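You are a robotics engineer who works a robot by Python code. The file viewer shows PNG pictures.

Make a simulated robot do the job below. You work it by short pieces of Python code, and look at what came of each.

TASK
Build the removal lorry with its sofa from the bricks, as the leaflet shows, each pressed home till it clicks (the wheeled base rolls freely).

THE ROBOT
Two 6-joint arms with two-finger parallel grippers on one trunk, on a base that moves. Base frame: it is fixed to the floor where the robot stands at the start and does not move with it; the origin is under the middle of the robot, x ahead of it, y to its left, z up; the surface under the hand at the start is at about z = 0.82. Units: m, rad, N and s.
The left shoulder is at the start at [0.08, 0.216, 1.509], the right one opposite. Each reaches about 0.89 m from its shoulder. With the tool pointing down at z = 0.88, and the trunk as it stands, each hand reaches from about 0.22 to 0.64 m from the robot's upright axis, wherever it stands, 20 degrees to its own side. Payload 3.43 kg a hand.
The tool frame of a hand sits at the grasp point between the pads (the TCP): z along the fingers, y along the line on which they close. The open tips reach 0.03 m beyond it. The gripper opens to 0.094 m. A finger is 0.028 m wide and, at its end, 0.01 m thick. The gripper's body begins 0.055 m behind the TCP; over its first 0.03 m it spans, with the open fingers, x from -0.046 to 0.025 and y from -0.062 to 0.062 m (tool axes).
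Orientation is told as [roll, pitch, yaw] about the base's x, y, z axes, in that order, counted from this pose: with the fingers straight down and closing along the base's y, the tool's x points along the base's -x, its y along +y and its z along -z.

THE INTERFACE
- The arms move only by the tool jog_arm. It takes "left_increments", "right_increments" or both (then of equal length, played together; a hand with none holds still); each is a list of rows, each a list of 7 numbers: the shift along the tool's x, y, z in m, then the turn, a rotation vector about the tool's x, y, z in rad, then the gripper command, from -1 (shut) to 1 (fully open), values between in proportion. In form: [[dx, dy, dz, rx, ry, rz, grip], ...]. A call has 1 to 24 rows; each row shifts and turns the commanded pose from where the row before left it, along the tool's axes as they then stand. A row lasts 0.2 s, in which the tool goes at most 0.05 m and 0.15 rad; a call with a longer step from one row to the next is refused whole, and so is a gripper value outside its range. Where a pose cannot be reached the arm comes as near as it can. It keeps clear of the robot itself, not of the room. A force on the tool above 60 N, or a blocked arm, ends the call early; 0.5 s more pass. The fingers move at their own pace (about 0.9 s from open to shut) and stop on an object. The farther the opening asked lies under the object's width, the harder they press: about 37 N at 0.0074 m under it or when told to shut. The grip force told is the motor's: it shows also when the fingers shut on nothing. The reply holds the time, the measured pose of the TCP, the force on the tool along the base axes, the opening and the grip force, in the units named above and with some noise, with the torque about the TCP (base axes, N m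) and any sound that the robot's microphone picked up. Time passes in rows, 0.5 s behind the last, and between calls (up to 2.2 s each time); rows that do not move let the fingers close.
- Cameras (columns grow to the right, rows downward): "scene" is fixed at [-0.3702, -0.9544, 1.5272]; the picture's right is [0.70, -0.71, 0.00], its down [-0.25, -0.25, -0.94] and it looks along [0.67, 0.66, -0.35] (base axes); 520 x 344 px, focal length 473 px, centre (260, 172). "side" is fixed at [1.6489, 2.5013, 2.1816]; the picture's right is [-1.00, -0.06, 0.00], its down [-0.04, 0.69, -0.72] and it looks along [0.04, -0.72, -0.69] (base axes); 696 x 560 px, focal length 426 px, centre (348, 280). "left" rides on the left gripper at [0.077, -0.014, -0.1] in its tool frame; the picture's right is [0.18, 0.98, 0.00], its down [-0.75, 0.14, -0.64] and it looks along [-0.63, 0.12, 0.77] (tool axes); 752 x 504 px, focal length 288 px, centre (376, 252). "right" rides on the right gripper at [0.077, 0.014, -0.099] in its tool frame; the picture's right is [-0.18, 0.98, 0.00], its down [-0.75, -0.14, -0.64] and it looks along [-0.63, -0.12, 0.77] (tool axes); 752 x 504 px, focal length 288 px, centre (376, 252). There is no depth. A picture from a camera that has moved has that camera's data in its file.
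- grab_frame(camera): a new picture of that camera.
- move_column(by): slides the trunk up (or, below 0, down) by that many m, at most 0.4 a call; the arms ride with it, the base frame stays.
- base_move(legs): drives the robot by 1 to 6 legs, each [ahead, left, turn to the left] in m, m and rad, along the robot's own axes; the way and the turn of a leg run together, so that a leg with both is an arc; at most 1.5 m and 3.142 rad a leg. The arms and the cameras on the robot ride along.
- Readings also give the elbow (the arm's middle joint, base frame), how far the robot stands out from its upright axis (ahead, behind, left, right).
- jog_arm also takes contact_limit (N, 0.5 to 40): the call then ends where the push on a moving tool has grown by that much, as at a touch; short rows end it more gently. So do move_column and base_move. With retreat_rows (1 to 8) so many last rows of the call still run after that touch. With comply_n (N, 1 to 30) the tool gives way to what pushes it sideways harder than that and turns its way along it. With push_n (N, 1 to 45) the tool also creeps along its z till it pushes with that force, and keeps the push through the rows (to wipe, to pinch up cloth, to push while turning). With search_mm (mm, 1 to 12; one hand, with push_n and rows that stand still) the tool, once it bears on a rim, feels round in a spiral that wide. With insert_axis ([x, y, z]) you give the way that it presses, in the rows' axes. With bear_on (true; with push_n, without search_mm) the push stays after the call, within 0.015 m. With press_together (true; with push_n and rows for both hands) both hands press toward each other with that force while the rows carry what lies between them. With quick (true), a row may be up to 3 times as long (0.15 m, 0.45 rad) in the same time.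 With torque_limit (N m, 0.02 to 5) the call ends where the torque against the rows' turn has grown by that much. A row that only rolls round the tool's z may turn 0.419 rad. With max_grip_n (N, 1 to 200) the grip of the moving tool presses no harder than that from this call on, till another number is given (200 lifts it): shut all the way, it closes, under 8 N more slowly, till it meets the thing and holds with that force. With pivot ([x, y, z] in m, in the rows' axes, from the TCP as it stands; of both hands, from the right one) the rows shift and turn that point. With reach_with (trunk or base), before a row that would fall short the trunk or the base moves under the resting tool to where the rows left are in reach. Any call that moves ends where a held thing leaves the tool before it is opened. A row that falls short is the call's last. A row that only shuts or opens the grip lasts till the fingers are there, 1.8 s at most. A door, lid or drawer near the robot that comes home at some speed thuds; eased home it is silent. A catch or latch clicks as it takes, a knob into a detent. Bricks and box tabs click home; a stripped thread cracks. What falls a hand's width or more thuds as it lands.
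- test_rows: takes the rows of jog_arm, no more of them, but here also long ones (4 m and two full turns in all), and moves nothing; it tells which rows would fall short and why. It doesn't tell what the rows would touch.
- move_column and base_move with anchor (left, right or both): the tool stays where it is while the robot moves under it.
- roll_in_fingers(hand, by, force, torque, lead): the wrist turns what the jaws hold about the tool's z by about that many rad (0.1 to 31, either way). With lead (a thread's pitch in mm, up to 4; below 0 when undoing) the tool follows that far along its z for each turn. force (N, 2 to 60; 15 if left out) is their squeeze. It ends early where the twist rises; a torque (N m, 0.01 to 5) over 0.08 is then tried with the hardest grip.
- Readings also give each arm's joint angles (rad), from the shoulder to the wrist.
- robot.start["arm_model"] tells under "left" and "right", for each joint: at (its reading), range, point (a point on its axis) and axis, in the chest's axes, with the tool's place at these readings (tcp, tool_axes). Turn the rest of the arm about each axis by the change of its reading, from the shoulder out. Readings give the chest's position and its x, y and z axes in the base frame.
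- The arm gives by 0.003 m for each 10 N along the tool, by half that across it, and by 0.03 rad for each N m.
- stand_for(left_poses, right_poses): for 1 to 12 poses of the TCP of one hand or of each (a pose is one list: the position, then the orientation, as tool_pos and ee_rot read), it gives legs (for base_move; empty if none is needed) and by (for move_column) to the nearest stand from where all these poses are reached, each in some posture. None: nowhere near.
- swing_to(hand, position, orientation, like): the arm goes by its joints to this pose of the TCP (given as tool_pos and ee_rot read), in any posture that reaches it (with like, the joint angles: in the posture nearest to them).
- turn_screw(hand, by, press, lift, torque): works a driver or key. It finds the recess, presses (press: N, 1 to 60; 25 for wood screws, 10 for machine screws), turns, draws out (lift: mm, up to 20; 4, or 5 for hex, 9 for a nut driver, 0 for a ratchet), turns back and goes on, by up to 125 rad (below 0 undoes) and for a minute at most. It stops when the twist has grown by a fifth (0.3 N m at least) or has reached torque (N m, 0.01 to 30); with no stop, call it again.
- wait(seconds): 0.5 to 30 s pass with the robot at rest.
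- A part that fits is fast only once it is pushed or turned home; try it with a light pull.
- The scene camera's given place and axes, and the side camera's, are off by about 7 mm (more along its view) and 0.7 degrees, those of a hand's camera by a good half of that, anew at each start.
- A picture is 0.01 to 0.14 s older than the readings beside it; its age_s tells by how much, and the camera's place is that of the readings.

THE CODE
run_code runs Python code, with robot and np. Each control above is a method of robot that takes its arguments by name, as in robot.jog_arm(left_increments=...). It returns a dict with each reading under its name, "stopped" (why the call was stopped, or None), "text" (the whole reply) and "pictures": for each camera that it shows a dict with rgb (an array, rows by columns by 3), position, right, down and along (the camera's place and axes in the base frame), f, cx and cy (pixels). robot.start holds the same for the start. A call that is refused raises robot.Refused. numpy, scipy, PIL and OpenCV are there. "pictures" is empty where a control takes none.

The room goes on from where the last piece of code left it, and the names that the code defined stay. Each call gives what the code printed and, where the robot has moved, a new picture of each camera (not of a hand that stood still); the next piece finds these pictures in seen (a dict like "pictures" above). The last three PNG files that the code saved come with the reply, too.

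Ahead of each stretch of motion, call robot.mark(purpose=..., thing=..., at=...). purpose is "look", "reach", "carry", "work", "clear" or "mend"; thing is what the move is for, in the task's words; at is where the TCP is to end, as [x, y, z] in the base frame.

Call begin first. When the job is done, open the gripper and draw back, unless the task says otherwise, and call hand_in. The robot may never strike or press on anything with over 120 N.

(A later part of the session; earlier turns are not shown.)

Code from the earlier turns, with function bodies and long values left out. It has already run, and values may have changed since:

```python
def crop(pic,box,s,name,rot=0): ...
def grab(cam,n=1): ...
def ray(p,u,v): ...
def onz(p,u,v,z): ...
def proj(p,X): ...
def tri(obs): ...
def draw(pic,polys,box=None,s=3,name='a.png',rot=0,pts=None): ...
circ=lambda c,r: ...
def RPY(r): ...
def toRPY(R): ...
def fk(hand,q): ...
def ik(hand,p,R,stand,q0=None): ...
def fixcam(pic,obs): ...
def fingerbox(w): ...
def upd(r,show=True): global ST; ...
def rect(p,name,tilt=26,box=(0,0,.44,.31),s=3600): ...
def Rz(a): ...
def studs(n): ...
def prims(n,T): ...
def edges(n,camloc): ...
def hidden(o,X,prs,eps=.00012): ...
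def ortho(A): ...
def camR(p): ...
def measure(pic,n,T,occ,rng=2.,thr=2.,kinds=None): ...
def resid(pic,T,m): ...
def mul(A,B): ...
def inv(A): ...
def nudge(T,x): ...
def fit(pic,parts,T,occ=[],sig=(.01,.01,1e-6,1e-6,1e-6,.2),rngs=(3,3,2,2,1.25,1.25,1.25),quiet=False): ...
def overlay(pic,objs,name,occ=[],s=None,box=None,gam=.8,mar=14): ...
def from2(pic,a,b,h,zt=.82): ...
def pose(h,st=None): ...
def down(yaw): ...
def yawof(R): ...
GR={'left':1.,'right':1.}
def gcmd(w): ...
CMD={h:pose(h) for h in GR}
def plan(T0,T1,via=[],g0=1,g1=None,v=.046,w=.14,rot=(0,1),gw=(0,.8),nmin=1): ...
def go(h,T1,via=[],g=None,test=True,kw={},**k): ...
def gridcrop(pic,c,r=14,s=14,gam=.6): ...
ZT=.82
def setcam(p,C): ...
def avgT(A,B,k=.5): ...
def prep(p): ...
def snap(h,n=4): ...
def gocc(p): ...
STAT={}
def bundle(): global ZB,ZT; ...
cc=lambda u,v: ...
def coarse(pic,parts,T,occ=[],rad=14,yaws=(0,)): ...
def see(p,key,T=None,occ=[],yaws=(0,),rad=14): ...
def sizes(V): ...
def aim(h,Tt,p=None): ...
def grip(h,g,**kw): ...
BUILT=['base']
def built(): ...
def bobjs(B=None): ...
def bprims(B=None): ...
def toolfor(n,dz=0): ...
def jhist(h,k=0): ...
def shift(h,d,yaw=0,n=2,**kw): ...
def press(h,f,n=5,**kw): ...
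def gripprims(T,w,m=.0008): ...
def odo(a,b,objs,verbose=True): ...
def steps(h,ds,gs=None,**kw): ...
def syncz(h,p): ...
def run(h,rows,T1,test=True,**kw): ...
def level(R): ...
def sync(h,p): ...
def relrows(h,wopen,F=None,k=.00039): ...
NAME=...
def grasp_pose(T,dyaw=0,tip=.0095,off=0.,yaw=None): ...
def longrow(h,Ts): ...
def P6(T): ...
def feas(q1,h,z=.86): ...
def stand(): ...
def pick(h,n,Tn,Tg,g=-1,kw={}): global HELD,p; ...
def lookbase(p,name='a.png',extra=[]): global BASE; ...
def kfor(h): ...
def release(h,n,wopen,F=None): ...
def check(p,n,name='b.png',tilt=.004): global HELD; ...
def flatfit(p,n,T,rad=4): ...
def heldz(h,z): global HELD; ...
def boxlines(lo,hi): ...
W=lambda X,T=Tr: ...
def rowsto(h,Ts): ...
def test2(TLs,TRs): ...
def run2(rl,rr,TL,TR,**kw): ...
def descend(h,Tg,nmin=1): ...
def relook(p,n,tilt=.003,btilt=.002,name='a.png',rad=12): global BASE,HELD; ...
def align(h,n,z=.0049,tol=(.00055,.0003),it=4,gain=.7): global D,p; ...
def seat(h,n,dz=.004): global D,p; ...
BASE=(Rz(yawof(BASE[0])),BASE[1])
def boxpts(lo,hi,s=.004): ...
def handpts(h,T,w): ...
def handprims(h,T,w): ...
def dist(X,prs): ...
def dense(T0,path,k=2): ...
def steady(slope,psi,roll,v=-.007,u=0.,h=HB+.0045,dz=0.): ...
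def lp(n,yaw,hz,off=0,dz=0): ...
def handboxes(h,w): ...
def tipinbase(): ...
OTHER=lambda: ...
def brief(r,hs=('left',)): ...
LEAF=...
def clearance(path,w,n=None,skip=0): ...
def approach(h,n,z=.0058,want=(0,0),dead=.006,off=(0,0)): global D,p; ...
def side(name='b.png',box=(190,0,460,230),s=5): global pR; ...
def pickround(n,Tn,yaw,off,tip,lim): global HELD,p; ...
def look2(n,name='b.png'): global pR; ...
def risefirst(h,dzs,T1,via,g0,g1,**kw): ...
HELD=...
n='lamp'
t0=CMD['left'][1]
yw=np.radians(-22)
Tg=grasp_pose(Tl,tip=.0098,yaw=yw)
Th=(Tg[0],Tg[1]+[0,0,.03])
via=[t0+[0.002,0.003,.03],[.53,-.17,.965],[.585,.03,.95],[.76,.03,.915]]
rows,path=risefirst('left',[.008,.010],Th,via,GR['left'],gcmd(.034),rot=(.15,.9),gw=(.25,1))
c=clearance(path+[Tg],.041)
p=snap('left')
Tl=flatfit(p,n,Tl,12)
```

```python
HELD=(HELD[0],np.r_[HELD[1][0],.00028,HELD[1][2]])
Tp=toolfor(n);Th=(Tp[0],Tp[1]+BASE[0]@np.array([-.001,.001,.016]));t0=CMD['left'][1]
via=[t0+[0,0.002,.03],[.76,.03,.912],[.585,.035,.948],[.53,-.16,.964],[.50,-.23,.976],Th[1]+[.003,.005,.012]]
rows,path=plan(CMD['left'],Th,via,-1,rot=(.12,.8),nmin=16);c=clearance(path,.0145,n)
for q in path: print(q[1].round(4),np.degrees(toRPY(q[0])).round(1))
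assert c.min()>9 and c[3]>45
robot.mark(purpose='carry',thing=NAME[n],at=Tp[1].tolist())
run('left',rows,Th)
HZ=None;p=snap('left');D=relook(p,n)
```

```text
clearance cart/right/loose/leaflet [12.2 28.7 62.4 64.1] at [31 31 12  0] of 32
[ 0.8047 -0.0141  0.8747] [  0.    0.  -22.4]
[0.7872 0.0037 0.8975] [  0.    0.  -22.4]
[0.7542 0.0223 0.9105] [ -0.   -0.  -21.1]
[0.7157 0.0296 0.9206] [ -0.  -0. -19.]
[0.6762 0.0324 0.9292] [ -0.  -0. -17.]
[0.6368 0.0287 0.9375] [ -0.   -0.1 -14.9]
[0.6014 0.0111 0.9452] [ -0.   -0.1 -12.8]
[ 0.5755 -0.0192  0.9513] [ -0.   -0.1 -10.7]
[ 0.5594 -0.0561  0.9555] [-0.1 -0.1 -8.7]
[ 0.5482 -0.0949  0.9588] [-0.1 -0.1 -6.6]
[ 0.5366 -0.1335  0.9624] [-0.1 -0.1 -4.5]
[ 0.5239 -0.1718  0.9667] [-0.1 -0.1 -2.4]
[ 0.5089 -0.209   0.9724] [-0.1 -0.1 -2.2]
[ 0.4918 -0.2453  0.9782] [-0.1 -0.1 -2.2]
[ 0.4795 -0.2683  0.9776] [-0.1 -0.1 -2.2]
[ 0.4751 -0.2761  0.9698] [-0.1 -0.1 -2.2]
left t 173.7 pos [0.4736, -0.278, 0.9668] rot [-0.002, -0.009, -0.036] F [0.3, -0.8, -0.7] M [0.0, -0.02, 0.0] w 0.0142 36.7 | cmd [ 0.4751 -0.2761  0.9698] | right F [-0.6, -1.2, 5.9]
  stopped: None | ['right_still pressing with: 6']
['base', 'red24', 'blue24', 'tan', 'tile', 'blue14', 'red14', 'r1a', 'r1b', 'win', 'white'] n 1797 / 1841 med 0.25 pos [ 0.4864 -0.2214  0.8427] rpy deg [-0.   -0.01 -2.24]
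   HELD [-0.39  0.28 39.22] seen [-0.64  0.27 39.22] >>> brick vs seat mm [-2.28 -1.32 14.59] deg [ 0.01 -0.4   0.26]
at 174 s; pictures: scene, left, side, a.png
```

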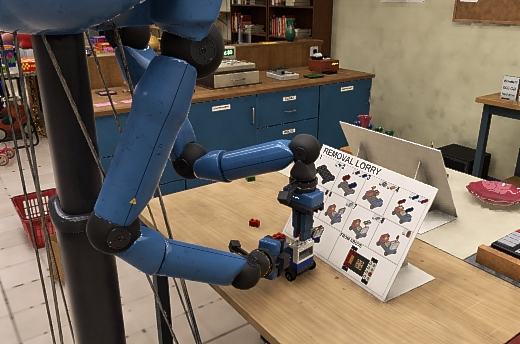

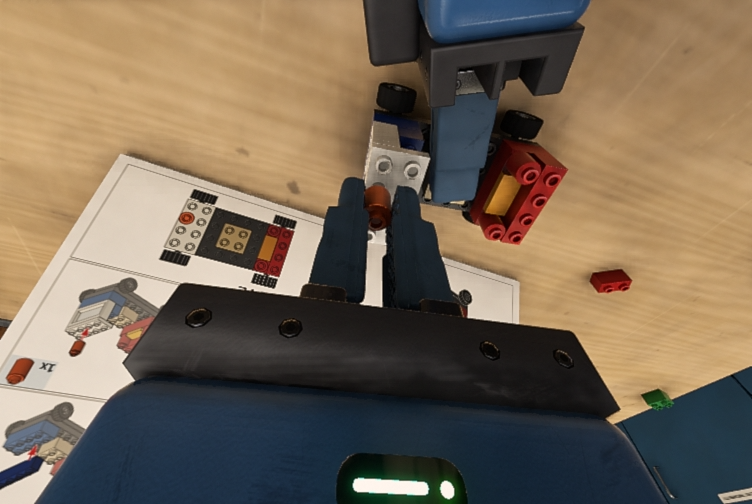

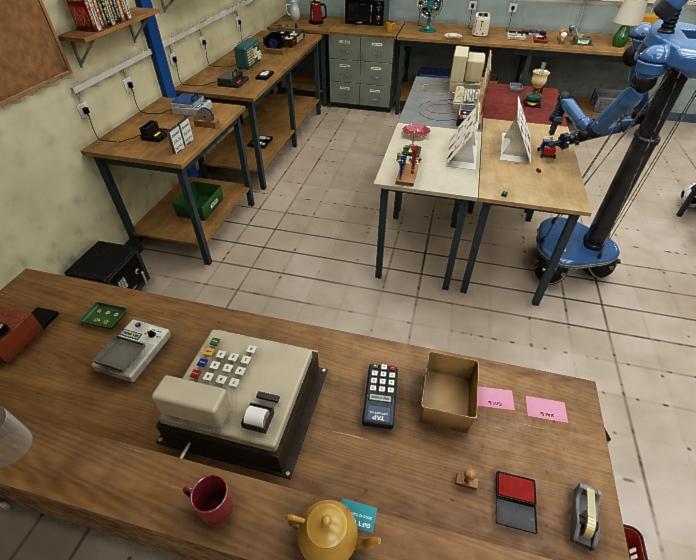

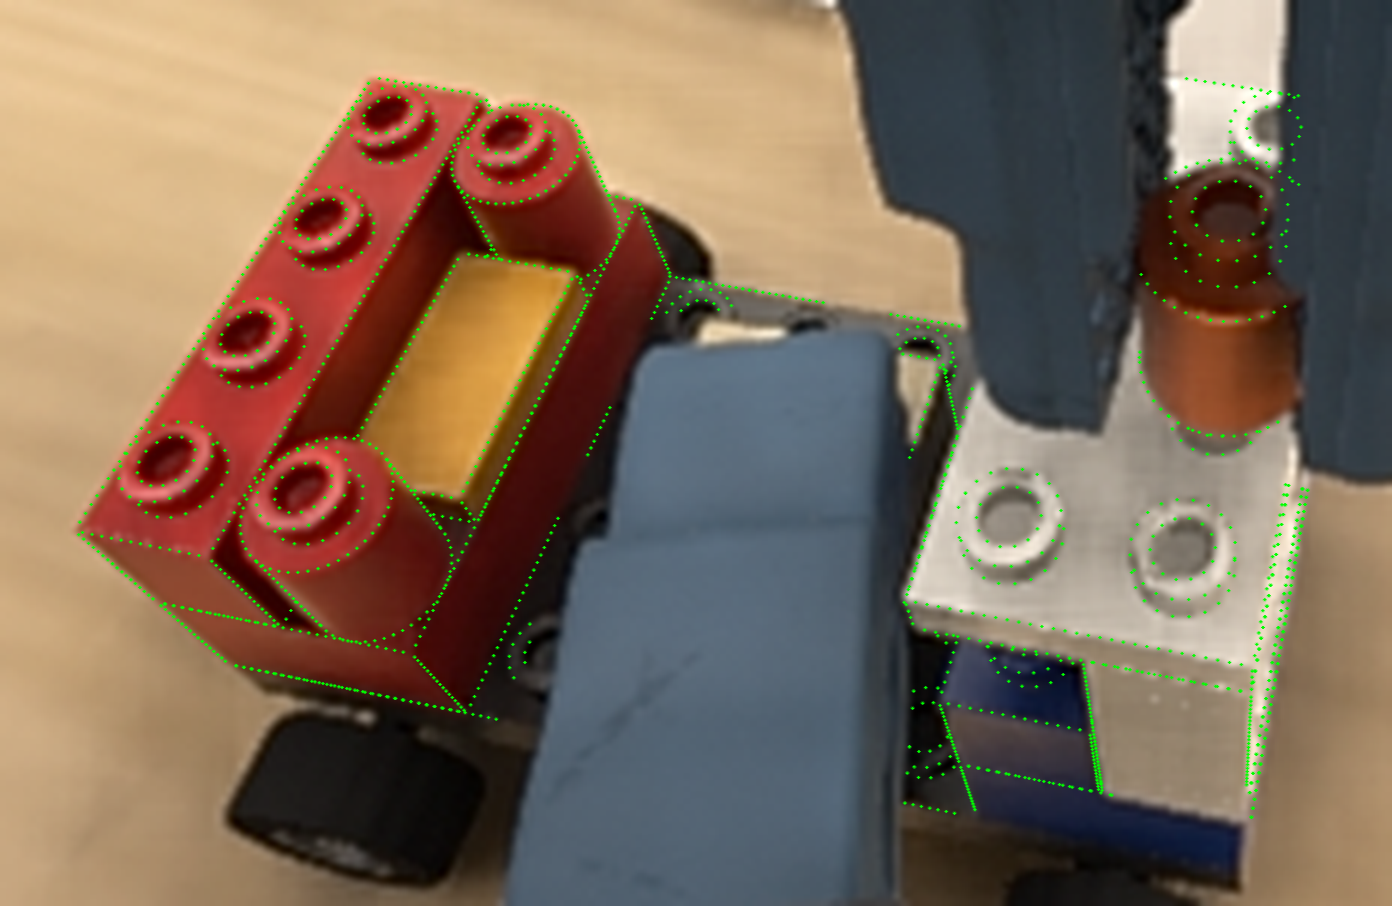

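```python
HELD=(HELD[0],np.r_[-.0005,.00022,HELD[1][2]]);D=relook(p,n)
approach('left',n,z=.0058)
```

```text
['base', 'red24', 'blue24', 'tan', 'tile', 'blue14', 'red14', 'r1a', 'r1b', 'win', 'white'] n 1798 / 1841 med 0.25 pos [ 0.4864 -0.2214  0.8427] rpy deg [ 0.   -0.01 -2.24]
   HELD [-0.5   0.22 39.22] seen [-0.64  0.27 39.22] >>> brick vs seat mm [-2.17 -1.38 14.6 ] deg [ 0.01 -0.4   0.26]
left t 174.7 pos [0.4777, -0.2759, 0.9595] rot [-0.001, 0.0, -0.033] F [1.2, 0.8, 0.4] M [-0.01, 0.01, 0.03] w 0.0142 36.5 | cmd [ 0.4776 -0.2748  0.961 ] | right F [0.2, 1.0, 6.1]
  stopped: None | ['right_still pressing with: 6']
['base', 'red24', 'blue24', 'tan', 'tile', 'blue14', 'red14', 'r1a', 'r1b', 'win', 'white'] n 1893 / 1921 med 0.25 pos [ 0.487  -0.2208  0.8434] rpy deg [-0.02  0.03 -2.27]
   HELD [-0.5   0.22 39.22] seen [-0.61  0.23 39.22] >>> brick vs seat mm [1.29 1.03 6.5 ] deg [0.05 0.07 0.36]
at 175 s; pictures: scene, left, side, a.png
```

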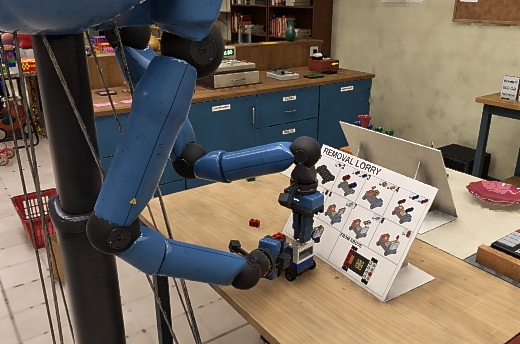

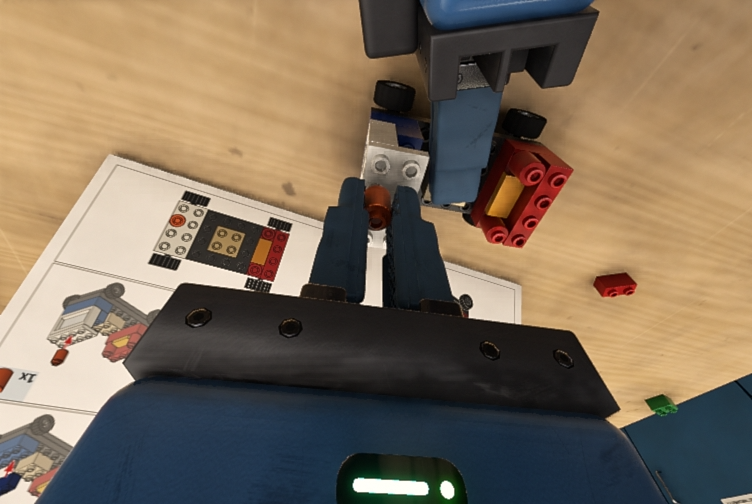

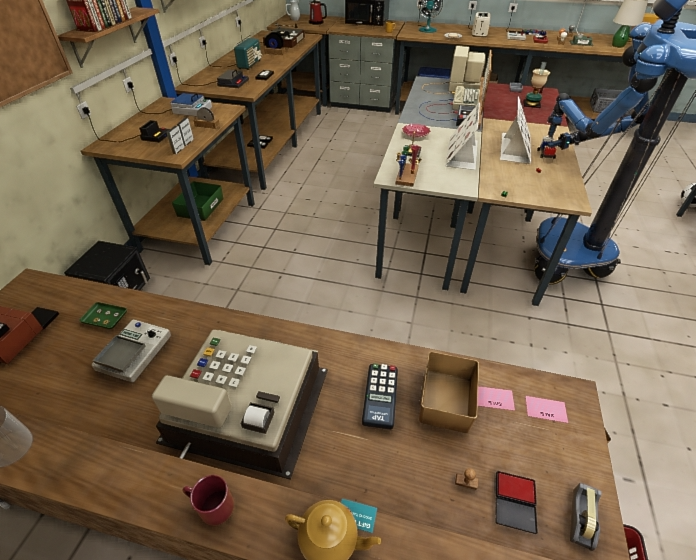

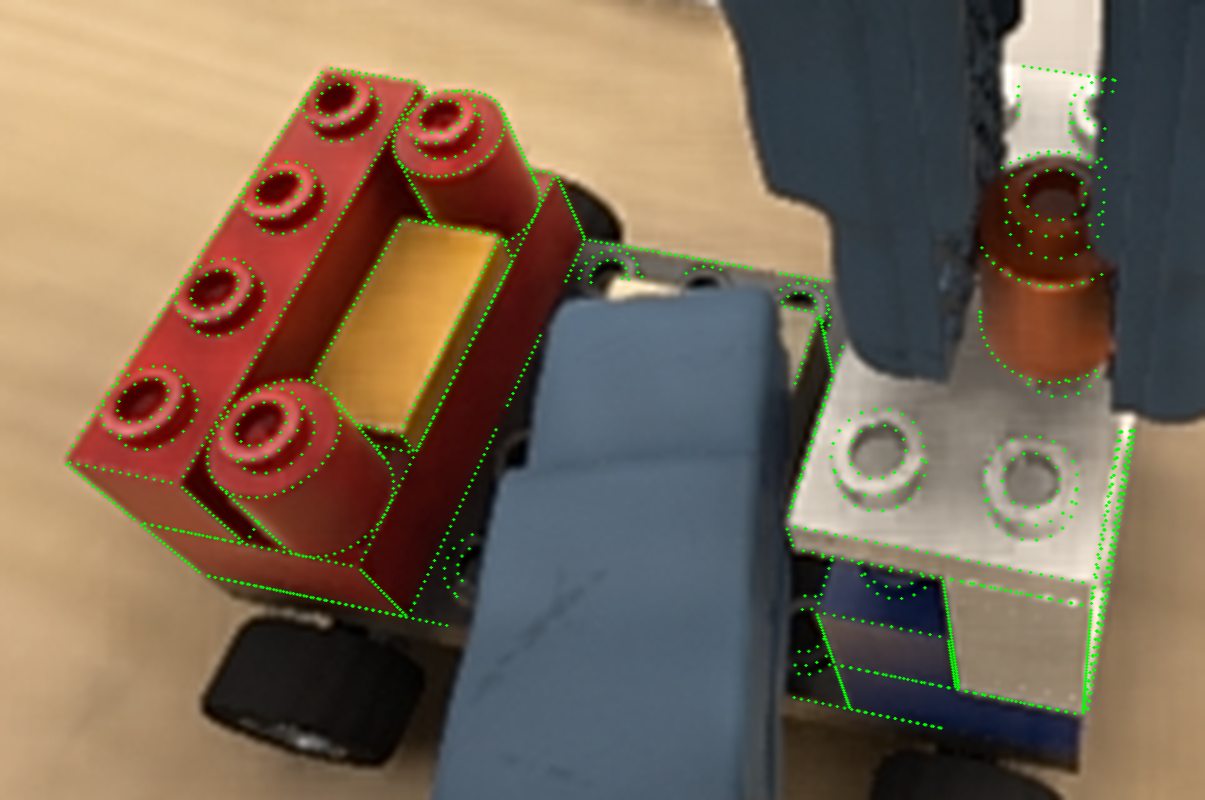

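```python
ok=align('left',n,z=.005,tol=(.0005,.00045),it=3,gain=.65);print(ok)
if ok: print(seat('left',n,.0035))
```

```text
left t 175.2 pos [0.477, -0.2769, 0.9577] rot [-0.001, 0.0, -0.033] F [0.1, -0.1, 1.0] M [0.05, -0.01, 0.02] w 0.0142 36.9 | cmd [ 0.4768 -0.2755  0.9598] | right F [-1.3, 0.7, 5.8]
  stopped: None | ['right_still pressing with: 6']
['base', 'red24', 'blue24', 'tan', 'tile', 'blue14', 'red14', 'r1a', 'r1b', 'win', 'white'] n 1819 / 1852 med 0.25 pos [ 0.4865 -0.2218  0.8443] rpy deg [-0.03  0.   -2.22]
   HELD [-0.5   0.22 39.22] seen [-0.65  0.3  39.22] >>> brick vs seat mm [ 1.28 -0.02  4.16] deg [0.12 0.09 0.35]
left t 175.8 pos [0.4773, -0.2759, 0.9591] rot [-0.001, 0.0, -0.033] F [-0.8, 0.0, -0.1] M [0.01, 0.02, -0.01] w 0.0142 36.7 | cmd [ 0.4759 -0.2754  0.9605] | right F [-0.4, -0.5, 6.4]
  stopped: None | ['right_still pressing with: 6']
['base', 'red24', 'blue24', 'tan', 'tile', 'blue14', 'red14', 'r1a', 'r1b', 'win', 'white'] n 1868 / 1898 med 0.25 pos [ 0.4874 -0.2207  0.8439] rpy deg [ 0.03 -0.02 -2.22]
   HELD [-0.5   0.22 39.22] seen [-0.61  0.3  39.22] >>> brick vs seat mm [0.2  0.56 5.37] deg [0.04 0.07 0.34]
left t 176.3 pos [0.4773, -0.2761, 0.959] rot [-0.001, 0.0, -0.033] F [0.3, 0.5, 0.3] M [-0.03, 0.01, -0.02] w 0.0142 37.1 | cmd [ 0.4758 -0.2758  0.9602] | right F [-0.5, 0.5, 6.5]
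  stopped: None | ['right_still pressing with: 6']
['base', 'red24', 'blue24', 'tan', 'tile', 'blue14', 'red14', 'r1a', 'r1b', 'win', 'white'] n 1844 / 1872 med 0.25 pos [ 0.4873 -0.2207  0.844 ] rpy deg [-0.   -0.01 -2.2 ]
   HELD [-0.5   0.22 39.22] seen [-0.64  0.3  39.22] >>> brick vs seat mm [0.27 0.4  5.27] deg [0.07 0.07 0.32]
True
left t 177.1 pos [0.4772, -0.2774, 0.9562] rot [-0.001, 0.0, -0.033] F [0.1, 0.7, 2.0] M [0.02, 0.0, -0.03] w 0.0142 36.6 | cmd [ 0.4758 -0.2758  0.9567] | right F [-0.8, -0.2, 6.5]
  stopped: None | ['right_still pressing with: 6']
['base', 'red24', 'blue24', 'tan', 'tile', 'blue14', 'red14', 'r1a', 'r1b', 'win', 'white'] n 1770 / 1798 med 0.25 pos [ 0.487  -0.2217  0.8432] rpy deg [-0.05 -0.01 -2.22]
   HELD [-0.5   0.22 39.22] seen [-0.58  0.31 39.22] >>> brick vs seat mm [ 0.28 -0.07  3.14] deg [0.1  0.1  0.34]
True
at 177 s; pictures: scene, left, side, a.png
```

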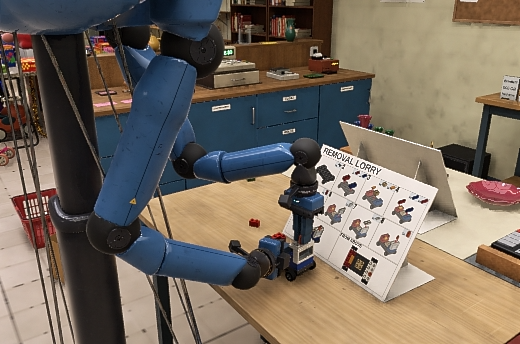

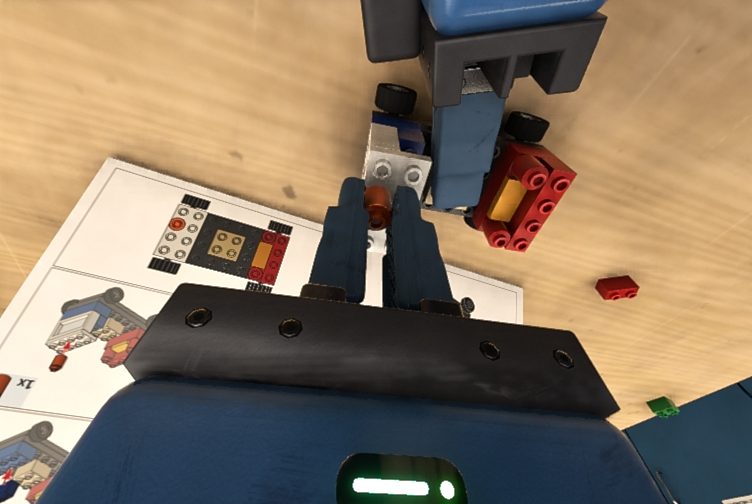

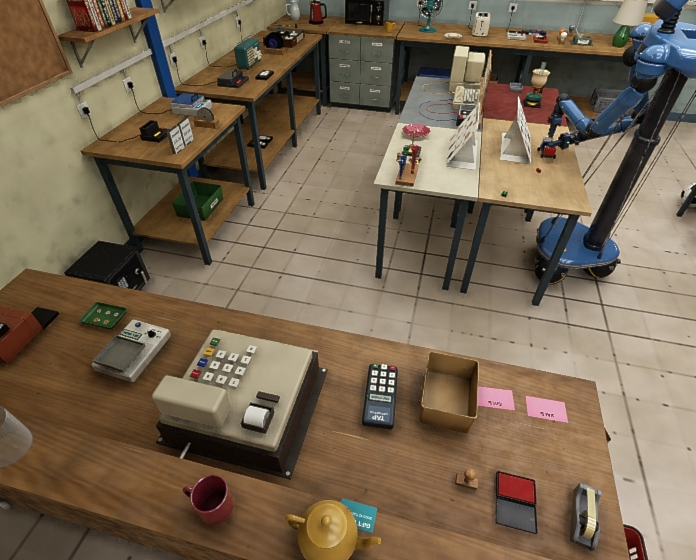

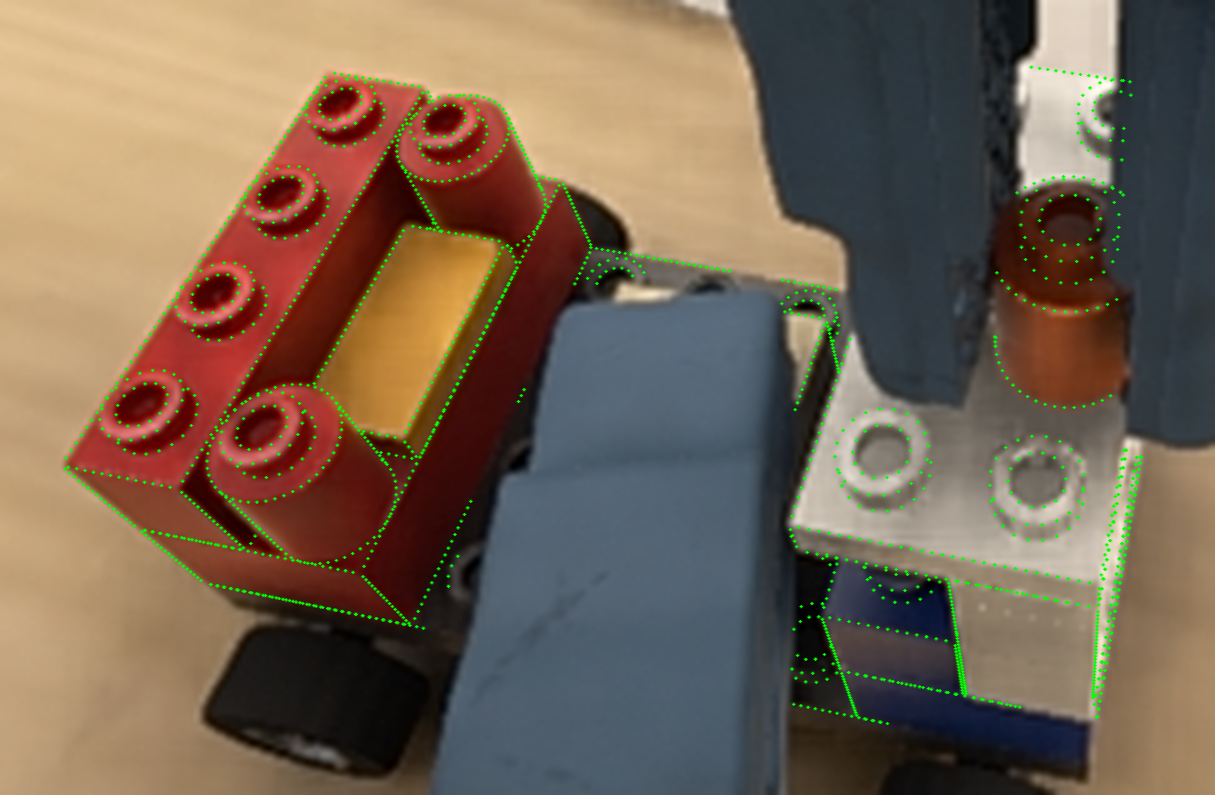

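```python
r=press('left',10,5);print('click' in r['text']);p=snap('left');D=relook(p,n,btilt=.006)
```

```text
left t 178.2 pos [0.4755, -0.2764, 0.9534] rot [-0.003, -0.001, -0.033] F [0.5, 2.1, 10.1] M [0.02, 0.03, 0.02] w 0.0142 37.0 | cmd [ 0.4758 -0.2758  0.9534] | right F [-0.2, -1.2, 6.0]
  stopped: None | ['left_mean force: [0.3, 1.02, 5.09]', 'right_mean force: [-0.18, -0.89, 5.26]', 'right_still pressing with: 6', 'heard: click']
True
['base', 'red24', 'blue24', 'tan', 'tile', 'blue14', 'red14', 'r1a', 'r1b', 'win', 'white'] n 1729 / 1752 med 0.25 pos [ 0.4866 -0.2213  0.8438] rpy deg [-0.07 -0.01 -2.23]
   HELD [-0.5   0.22 39.22] seen [-0.63  0.24 39.22] >>> brick vs seat mm [ 0.31 -0.08 -0.14] deg [-0.03 -0.03  0.38]
at 178 s; pictures: scene, left, side, a.png
```

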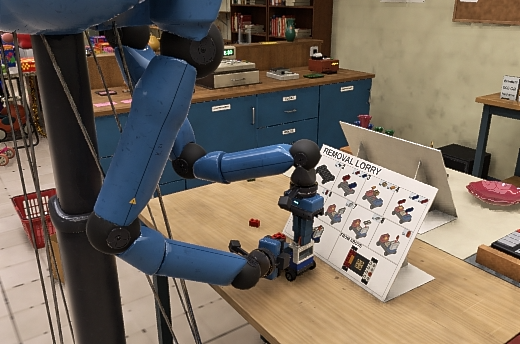

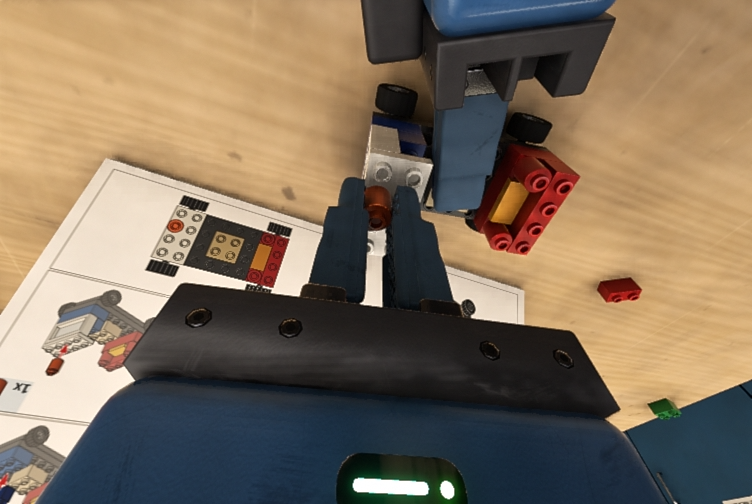

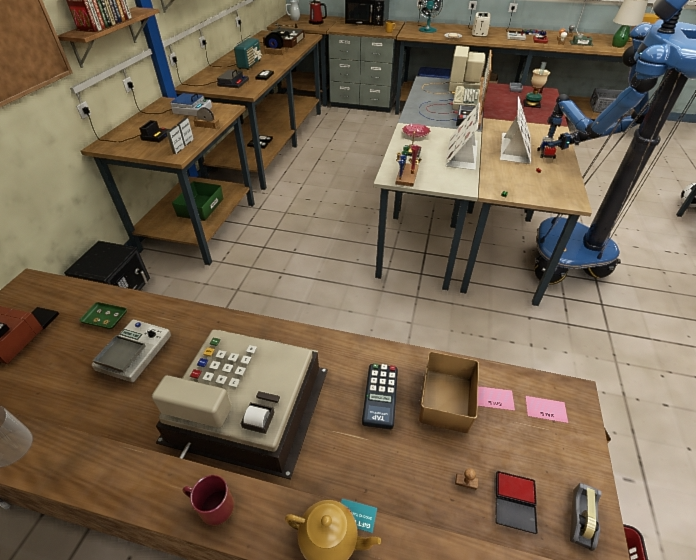

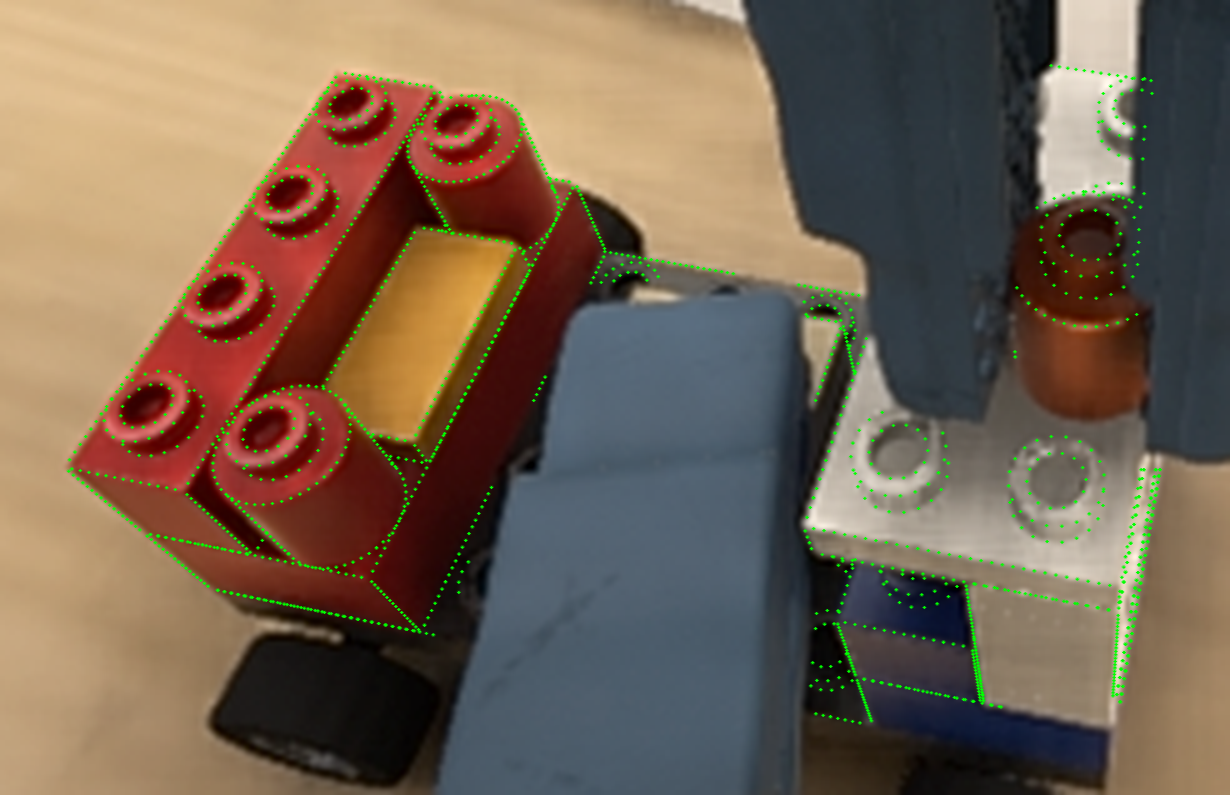

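```python
r=release('left',n,.032);p=snap('left');sync('left',p);HZ=.002;D=check(p,n,'a.png');BUILT.append(n)
print(pose('right'),CMD['right']);print(r['text'])
```

```text
left t 179.3 pos [0.4752, -0.2764, 0.9533] rot [-0.001, -0.001, -0.033] F [-0.5, 0.2, 0.8] M [0.02, 0.01, -0.03] w 0.0323 0.1 | cmd [ 0.4755 -0.2764  0.9534] | right F [-1.1, -0.7, 6.5]
  stopped: None | ['right_still pressing with: 6']
['base', 'red24', 'blue24', 'tan', 'tile', 'blue14', 'red14', 'r1a', 'r1b', 'win', 'white'] n 2527 / 2877 med 0.25 pos [ 0.4866 -0.2212  0.8439] rpy deg [-0.04  0.01 -2.21]
['base', 'red24', 'blue24', 'tan', 'tile', 'blue14', 'red14', 'r1a', 'r1b', 'win', 'white'] n 2076 / 2099 med 0.25 pos [ 0.4866 -0.2212  0.8439] rpy deg [-0.05  0.   -2.21]
   HELD [-1.29  0.37 39.7 ] seen [-1.29  0.37 39.7 ] >>> brick vs seat mm [ 0.74  0.04 -0.78] deg [0.01 0.01 0.  ]
(array([[-0.2588,  0.1957,  0.9459],
       [ 0.9659,  0.0514,  0.2537],
       [ 0.001 ,  0.9793, -0.2024]]), array([ 0.4592, -0.2308,  0.8898])) (array([[-0.2588,  0.2008,  0.9448],
       [ 0.9659,  0.0538,  0.2532],
       [-0.    ,  0.9781, -0.2079]]), array([ 0.4595, -0.2311,  0.8904]))
clock: 179.3
left_tool_pos: [0.4752, -0.2764, 0.9533]
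left_ee_rot: [-0.001, -0.001, -0.033]
left_force: [-0.5, 0.2, 0.8]
left_torque: [0.02, 0.01, -0.03]
left_grip_width: 0.0323
left_gripper_force: 0.1
left_joint angles: [-0.901, 0.354, 0.0, 1.511, 0.0, -1.862, 1.147]
left_elbow: [0.3572, 0.0135, 1.1019]
right_tool_pos: [0.4592, -0.2308, 0.8898]
right_ee_rot: [1.367, 0.001, -1.309]
right_force: [-1.1, -0.7, 6.5]
right_still pressing with: 6
right_torque: [0.12, -0.14, 0.02]
right_grip_width: 0.0002
right_gripper_force: 26.4
right_joint angles: [0.049, -0.595, 0.0, 1.7, 1.895, -0.611, -0.524]
right_elbow: [0.0127, -0.1961, 1.1075]
left joints allow a turn about the tool's z of: [4.014, -1.745]
trunk travel left (down, up): [-0.76, 0.08]
robot x, y, heading: [0.1595, -0.024, -0.281]
stands out: [0.428, 0.377, 0.371, 0.347]
chest position: [0.1582, -0.023, 1.4281]
chest axes: [[0.961, -0.2766, 0.0004], [0.2766, 0.961, 0.0], [-0.0004, 0.0001, 1.0]]
at 179 s; pictures: scene, left, side, a.png
```

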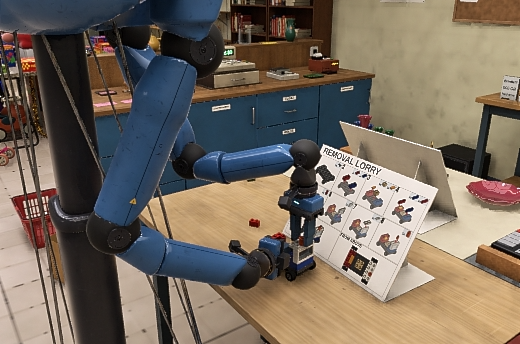

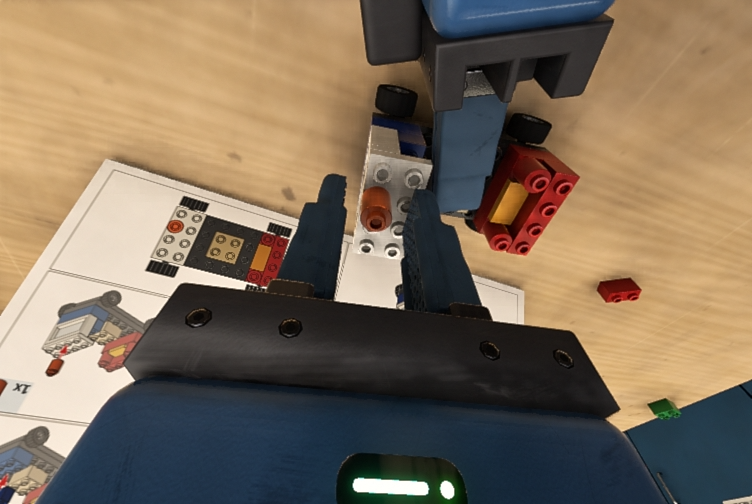

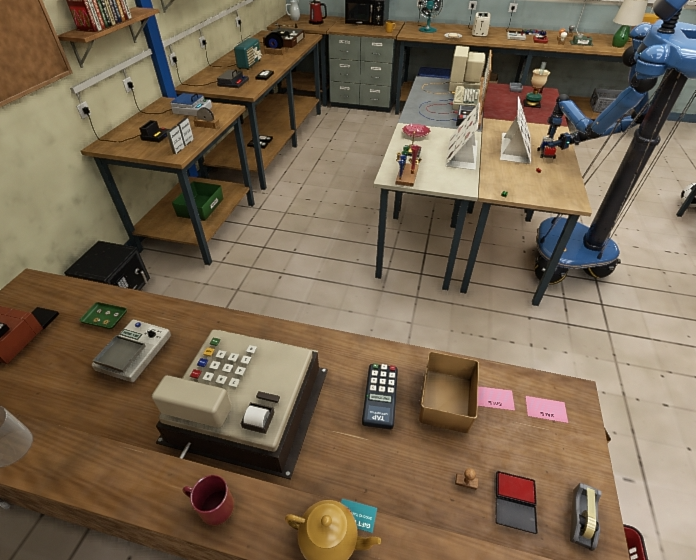

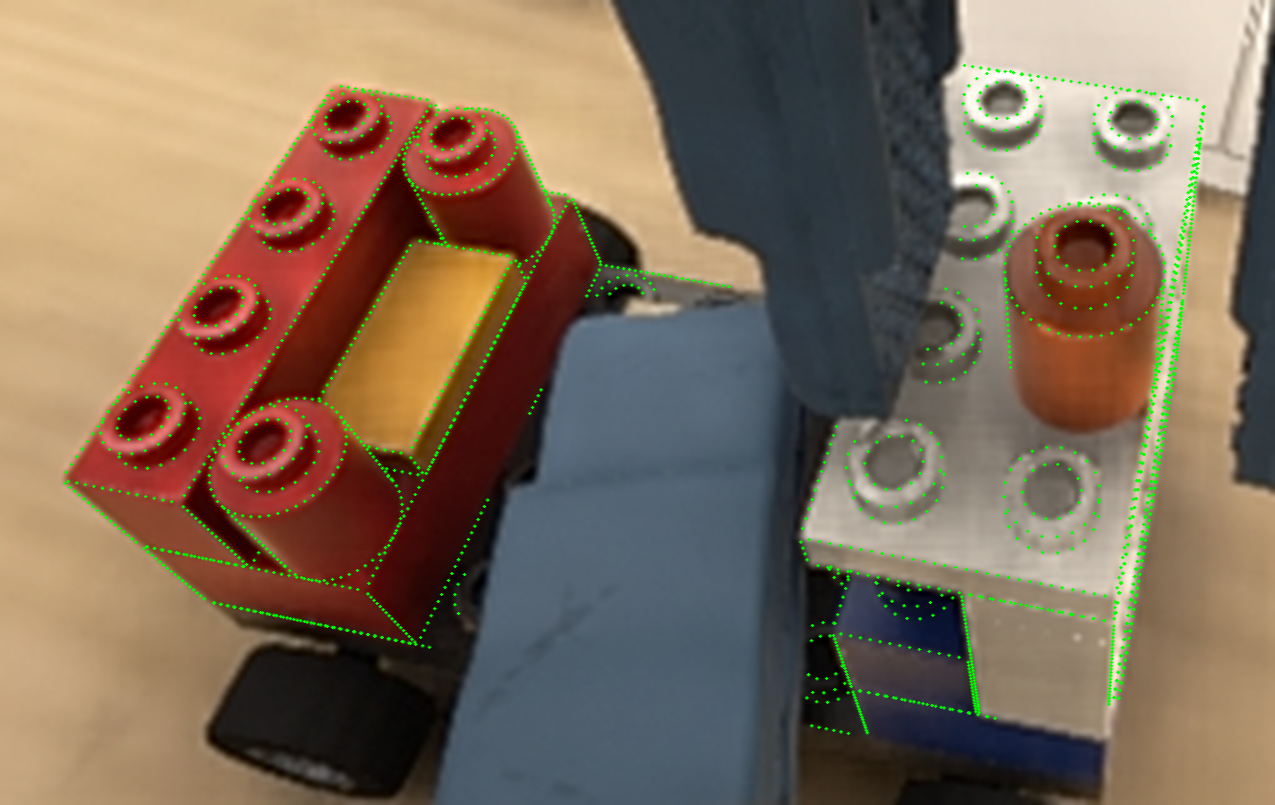

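```python
t0=CMD['left'][1];TL=(down(np.radians(-35)),np.array([.55,.02,.95]))
rowsL,pathL=risefirst('left',[.011,.016],TL,[t0+[.003,.004,.036],[.53,-.17,.964]],GR['left'],1.,rot=(.2,1),gw=(.3,1))
print(len(rowsL),robot.test_rows(left_increments=rowsL)['text']);clearance(pathL,.032);clearance(pathL,.094,skip=8)
for q in pathL: print(q[1].round(4))
def clearR(path,w,skip=0):
    out=np.array([[dist(X,bprims()),dist(X,[LEAF]),round(1000*(X[:,2].min()-ZT),1)] for X in [handpts('right',T,w) for T in dense(CMD['right'],path)[skip:]]]);return out
CMD['right']=(CMD['right'][0],pose('right')[1]);R0,r0=CMD['right']
for d in [[-.10,0,.07],[-.08,-.03,.08],[-.06,-.06,.10],[-.05,0,.10],[-.12,-.06,.06]]:
    print(d,longrow('right',[(R0,r0+[0,0,.012]),(R0,r0+np.array(d)*.5+[0,0,.01]),(R0,r0+d)])[:400])
```

```text
11 every row is in reach
clearance cart/right/loose/leaflet [ 8.  19.1 79.4 99.4] at [ 0  0 21 14] of 22
clearance cart/right/loose/leaflet [13.3 39.8 80.1 97.7] at [ 0  1 10  5] of 14
[ 0.4758 -0.277   0.9643]
[ 0.4758 -0.277   0.9803]
[ 0.4845 -0.2609  0.9838]
[ 0.5008 -0.2286  0.9783]
[ 0.5162 -0.1893  0.9706]
[ 0.5262 -0.1477  0.9651]
[ 0.5338 -0.1056  0.9606]
[ 0.5401 -0.0631  0.9566]
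[ 0.5455 -0.0206  0.9531]
[0.5486 0.0072 0.951 ]
[0.55 0.02 0.95]
[-0.1, 0, 0.07] right hand would fall short: row 2, 3 (row 2: the arm would meet the robot's body; short by 0.019 m and 0.0 rad; another posture of the arm reaches the last pose; with reach_with the robot looks for a place from which the rows are in reach)
[-0.08, -0.03, 0.08] right hand would fall short: row 2, 3 (row 2: the arm would meet the robot's body; short by 0.026 m and 0.0 rad; the last pose is in reach with the trunk moved by -0.7 m; with reach_with the robot looks for a place from which the rows are in reach)
[-0.06, -0.06, 0.1] right hand would fall short: row 2, 3 (row 2: the arm would meet the robot's body; short by 0.036 m and 0.0 rad; the last pose is in reach with the trunk moved by -0.65 m; with reach_with the robot looks for a place from which the rows are in reach)
[-0.05, 0, 0.1] right hand would fall short: row 3 (row 3: the arm would meet the robot's body; short by 0.033 m and 0.0 rad; no clear posture reaches the last pose from here; it does with the base -0.1 m ahead and 0.0 to the left; it does with the tool turned by [-0.07, 0.244, 0.0] rad about the base axes; with reach_with the robot looks for a place from which the rows are in reach)
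[-0.12, -0.06, 0.06] right hand would fall short: row 2, 3 (row 2: the arm would meet the robot's body; short by 0.05 m and 0.0 rad; another posture of the arm reaches the last pose; with reach_with the robot looks for a place from which the rows are in reach)
at 179 s; pictures: scene, side
```

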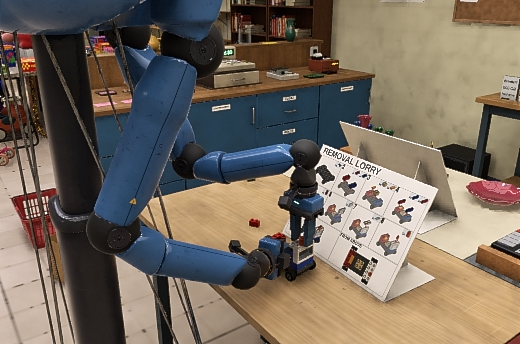

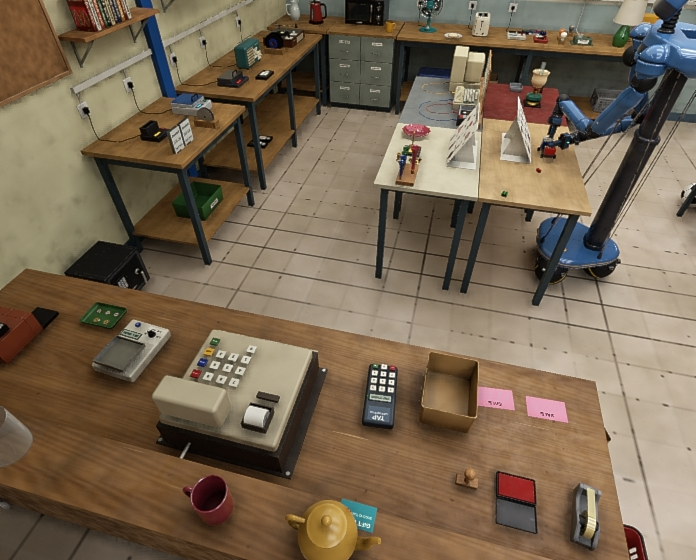

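```python
TL=(down(np.radians(-20)),np.array([.545,-.02,.953]))
rowsL,pathL=risefirst('left',[.011,.017],TL,[t0+[.003,.004,.038],[.53,-.17,.964]],GR['left'],1.,rot=(.2,1),gw=(.35,1));print(len(rowsL))
clearance(pathL,.032);clearance(pathL[:5],.032,skip=4)
ds=[[0,0,0]]*(len(rowsL)-6)+[[0,0,.002],[0,0,.004],[0,.002,.009],[0,.002,.011],[0,0,.006],[0,0,.002]]
pathR=[(R0,r0+q) for q in np.cumsum(ds,0)];rowsR=rowsto('right',pathR)
print(robot.test_rows(left_increments=rowsL,right_increments=rowsR)['text'])
print(clearR(pathR,0).T)
print([dist(handpts('left',a,.032 if i<5 else .094),handprims('right',b,0)) for i,(a,b) in enumerate(zip(pathL,pathR))])
for dirn in [(-1,0),(-.961,.277)]:
    back=[(R0,pathR[-1][1]+np.r_[dirn,0]*s) for s in np.arange(0,.17,.01)];print(dirn,clearR(back,0,2)[:,0])
```

```text
20
clearance cart/right/loose/leaflet [ 8.   0.5 84.2 92.8] at [ 0 34 39 28] of 40
clearance cart/right/loose/leaflet [ 13.3  36.2 227.3 106.3] at [2 5 5 5] of 6
every row is in reach
[[  0.6   0.6   0.6   0.6   0.6   0.6   0.6   0.6   0.6   0.6   0.6   0.6   0.6   0.6   0.6   0.6   0.6   0.6   0.6   0.6   0.6   0.6   0.6   0.6
    0.6   0.6   0.6   0.6   1.    1.8   3.7   4.6   5.6   6.6   7.6   8.5   8.5   8.5   8.5   8.5]
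 [ 99.2  99.2  99.2  99.2  99.2  99.2  99.2  99.2  99.2  99.2  99.2  99.2  99.2  99.2  99.2  99.2  99.2  99.2  99.2  99.2  99.2  99.2  99.2  99.2
   99.2  99.2  99.2  99.2  99.7 100.1 101.1 102.  104.3 106.7 109.4 112.2 113.6 115.1 115.5 116. ]
 [ 34.4  34.4  34.4  34.4  34.4  34.4  34.4  34.4  34.4  34.4  34.4  34.4  34.4  34.4  34.4  34.4  34.4  34.4  34.4  34.4  34.4  34.4  34.4  34.4
   34.4  34.4  34.4  34.4  35.4  36.4  38.4  40.4  44.9  49.4  54.9  60.4  63.4  66.4  67.4  68.4]]
[np.float64(23.7), np.float64(29.4), np.float64(37.3), np.float64(44.1), np.float64(40.8), np.float64(33.3), np.float64(30.1), np.float64(26.1), np.float64(27.4), np.float64(37.3), np.float64(45.4), np.float64(53.8), np.float64(54.9), np.float64(55.2), np.float64(66.0), np.float64(58.8), np.float64(53.7), np.float64(73.5), np.float64(93.7), np.float64(102.4)]
(-1, 0) [  9.8  11.   12.3  13.7  15.   16.2  17.5  18.8  20.2  22.2  25.   28.4  32.2  36.3  40.5  44.8  49.3  53.8  58.5  63.1  67.8  72.5  77.2  82.
  86.8  91.6  96.4 101.3 106.1 111.  115.9 120.8]
(-0.961, 0.277) [ 11.   13.6  16.2  18.8  20.2  20.5  21.8  23.9  26.6  29.4  32.8  36.4  40.2  44.   48.   51.9  56.   60.   64.1  68.2  72.4  76.5  80.7  84.9
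  89.3  93.6  98.1 102.5 107.  111.6 116.1 120.7]
at 179 s; pictures: scene, side
```

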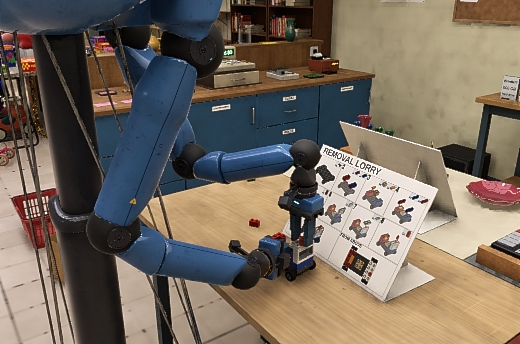

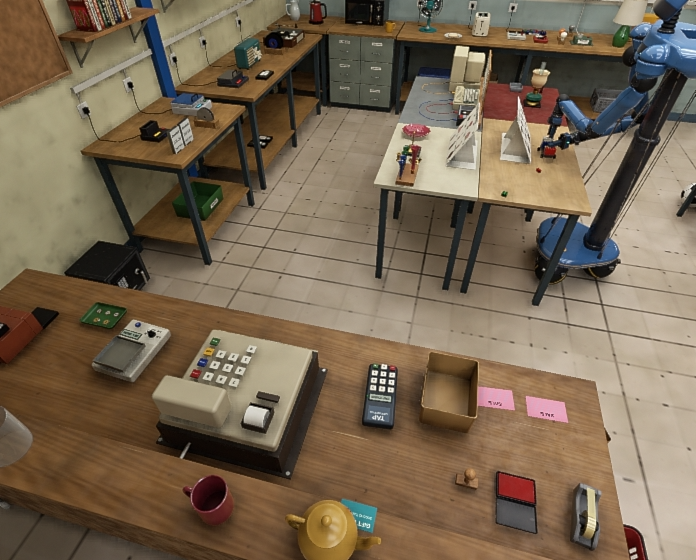

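```python
RR,rr0=CMD['right'];R0=np.diag([-1.,1.,-1.])
print(pose('right'),pose('left'),CMD['left'])
TL=(down(np.radians(-20)),np.array([.545,-.02,.953]))
rowsL,pathL=risefirst('left',[.011,.017],TL,[t0+[.003,.004,.038],[.53,-.17,.964]],GR['left'],1.,rot=(.2,1),gw=(.35,1));print(len(rowsL))
for q,rw in zip(pathL,rowsL): print(q[1].round(4),np.degrees(toRPY(q[0])).round(1),rw[6])
clearance(pathL,.032);clearance(pathL,.094,skip=10)
ds=[[0,0,0]]*(len(rowsL)-6)+[[0,0,.002],[0,0,.004],[0,.002,.009],[0,.002,.011],[0,0,.006],[0,0,.002]]
pathR=[(RR,rr0+q) for q in np.cumsum(ds,0)];rowsR=rowsto('right',pathR)
print(robot.test_rows(left_increments=rowsL,right_increments=rowsR)['text'])
print(clearR(pathR,0).T[0])
print([float(dist(handpts('left',a,.032 if i<5 else .094),handprims('right',b,0))) for i,(a,b) in enumerate(zip(pathL,pathR))])
```

```text
(array([[-0.2588,  0.1957,  0.9459],
       [ 0.9659,  0.0514,  0.2537],
       [ 0.001 ,  0.9793, -0.2024]]), array([ 0.4592, -0.2308,  0.8898])) (array([[-0.9995,  0.033 ,  0.001 ],
       [ 0.033 ,  0.9995, -0.001 ],
       [-0.001 , -0.001 , -1.    ]]), array([ 0.4752, -0.2764,  0.9533])) (array([[-0.9992,  0.0388,  0.    ],
       [ 0.0388,  0.9992,  0.    ],
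       [ 0.    ,  0.    , -1.    ]]), array([ 0.4758, -0.277 ,  0.9533]))
10
[ 0.4758 -0.277   0.9643] [ 0.   0.  -2.2] -0.3191489361702128
[ 0.4758 -0.277   0.9813] [ 0.   0.  -2.2] -0.3191489361702128
[ 0.4845 -0.2609  0.9853] [ 0.   0.  -2.2] -0.3191489361702128
[ 0.501  -0.2283  0.9794] [ 0.   0.  -2.4] -0.3191489361702128
[ 0.5168 -0.1887  0.9708] [ 0.  0. -6.] 1.0
[ 0.5271 -0.1467  0.9648] [ 0.   0.  -9.5] 1.0
[ 0.5346 -0.1041  0.9601] [  0.    0.  -13.1] 1.0
[ 0.5405 -0.061   0.9562] [  0.    0.  -16.6] 1.0
[ 0.5437 -0.033   0.954 ] [  0.    0.  -18.9] 1.0
[ 0.545 -0.02   0.953] [  0.   0. -20.] 1.0
clearance cart/right/loose/leaflet [  8.   19.1  85.3 100.2] at [ 0  0 19 11] of 20
clearance cart/right/loose/leaflet [36.  43.  81.8 98.5] at [3 1 9 1] of 10
every row is in reach
[0.6 0.6 0.6 0.6 0.6 0.6 0.6 0.6 1.  1.8 3.7 4.6 5.6 6.6 7.6 8.5 8.5 8.5 8.5 8.5]
[23.7, 29.4, 37.2, 44.0, 44.7, 37.7, 56.8, 92.7, 117.6, 129.5]
at 179 s; pictures: scene, side
```

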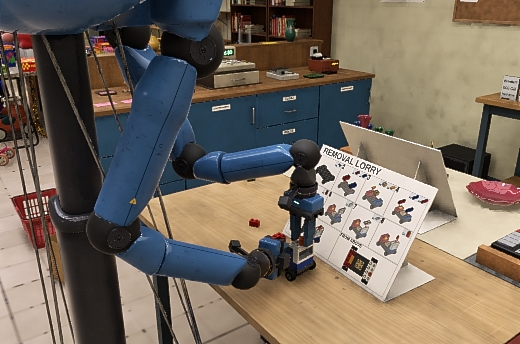

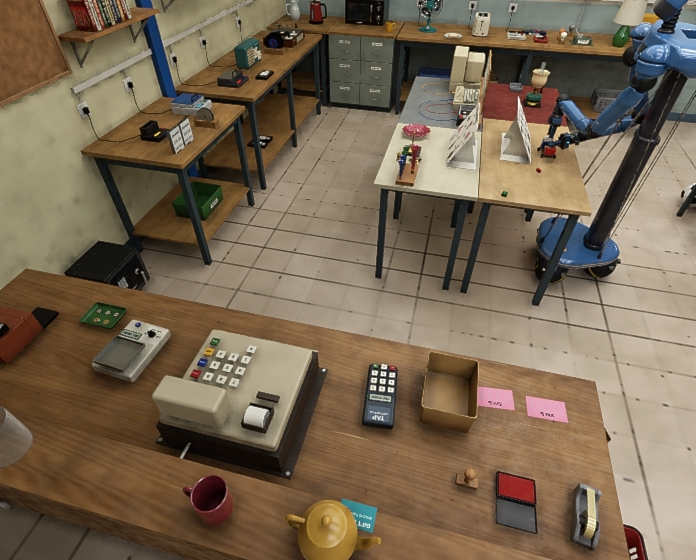

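```python
robot.mark(purpose='clear',thing='removal lorry',at=TL[1].tolist())
r=run2(rowsL,rowsR,TL,pathR[-1])
p=snap('left');lookbase(p,'a.png',OTHER());side('b.png')
```

```text
left t 181.8 pos [0.5459, -0.0182, 0.9535] rot [-0.005, -0.004, -0.344] F [0.2, -0.5, -0.4] M [-0.01, 0.01, -0.02] w 0.0936 0.0 | cmd [ 0.545 -0.02   0.953] | right F [-0.5, 0.3, 0.7]
right t 181.8 pos [0.4585, -0.2265, 0.9233] rot [1.362, 0.0, -1.31] F [-0.5, 0.3, 0.7] M [0.03, -0.01, 0.02] w 0.0002 25.8 | cmd [ 0.4592 -0.2268  0.9238] | right F [-0.5, 0.3, 0.7]
  stopped: None | []
['base', 'red24', 'blue24', 'tan', 'tile', 'blue14', 'red14', 'r1a', 'r1b', 'win', 'white', 'lamp'] n 1313 / 1330 med 0.25 pos [ 0.4868 -0.2206  0.8442] rpy deg [ 0.   -0.08 -2.24]
right tip [-3.2  0.1 56.7]
at 182 s; pictures: scene, right, left, side, a.png, b.png
```

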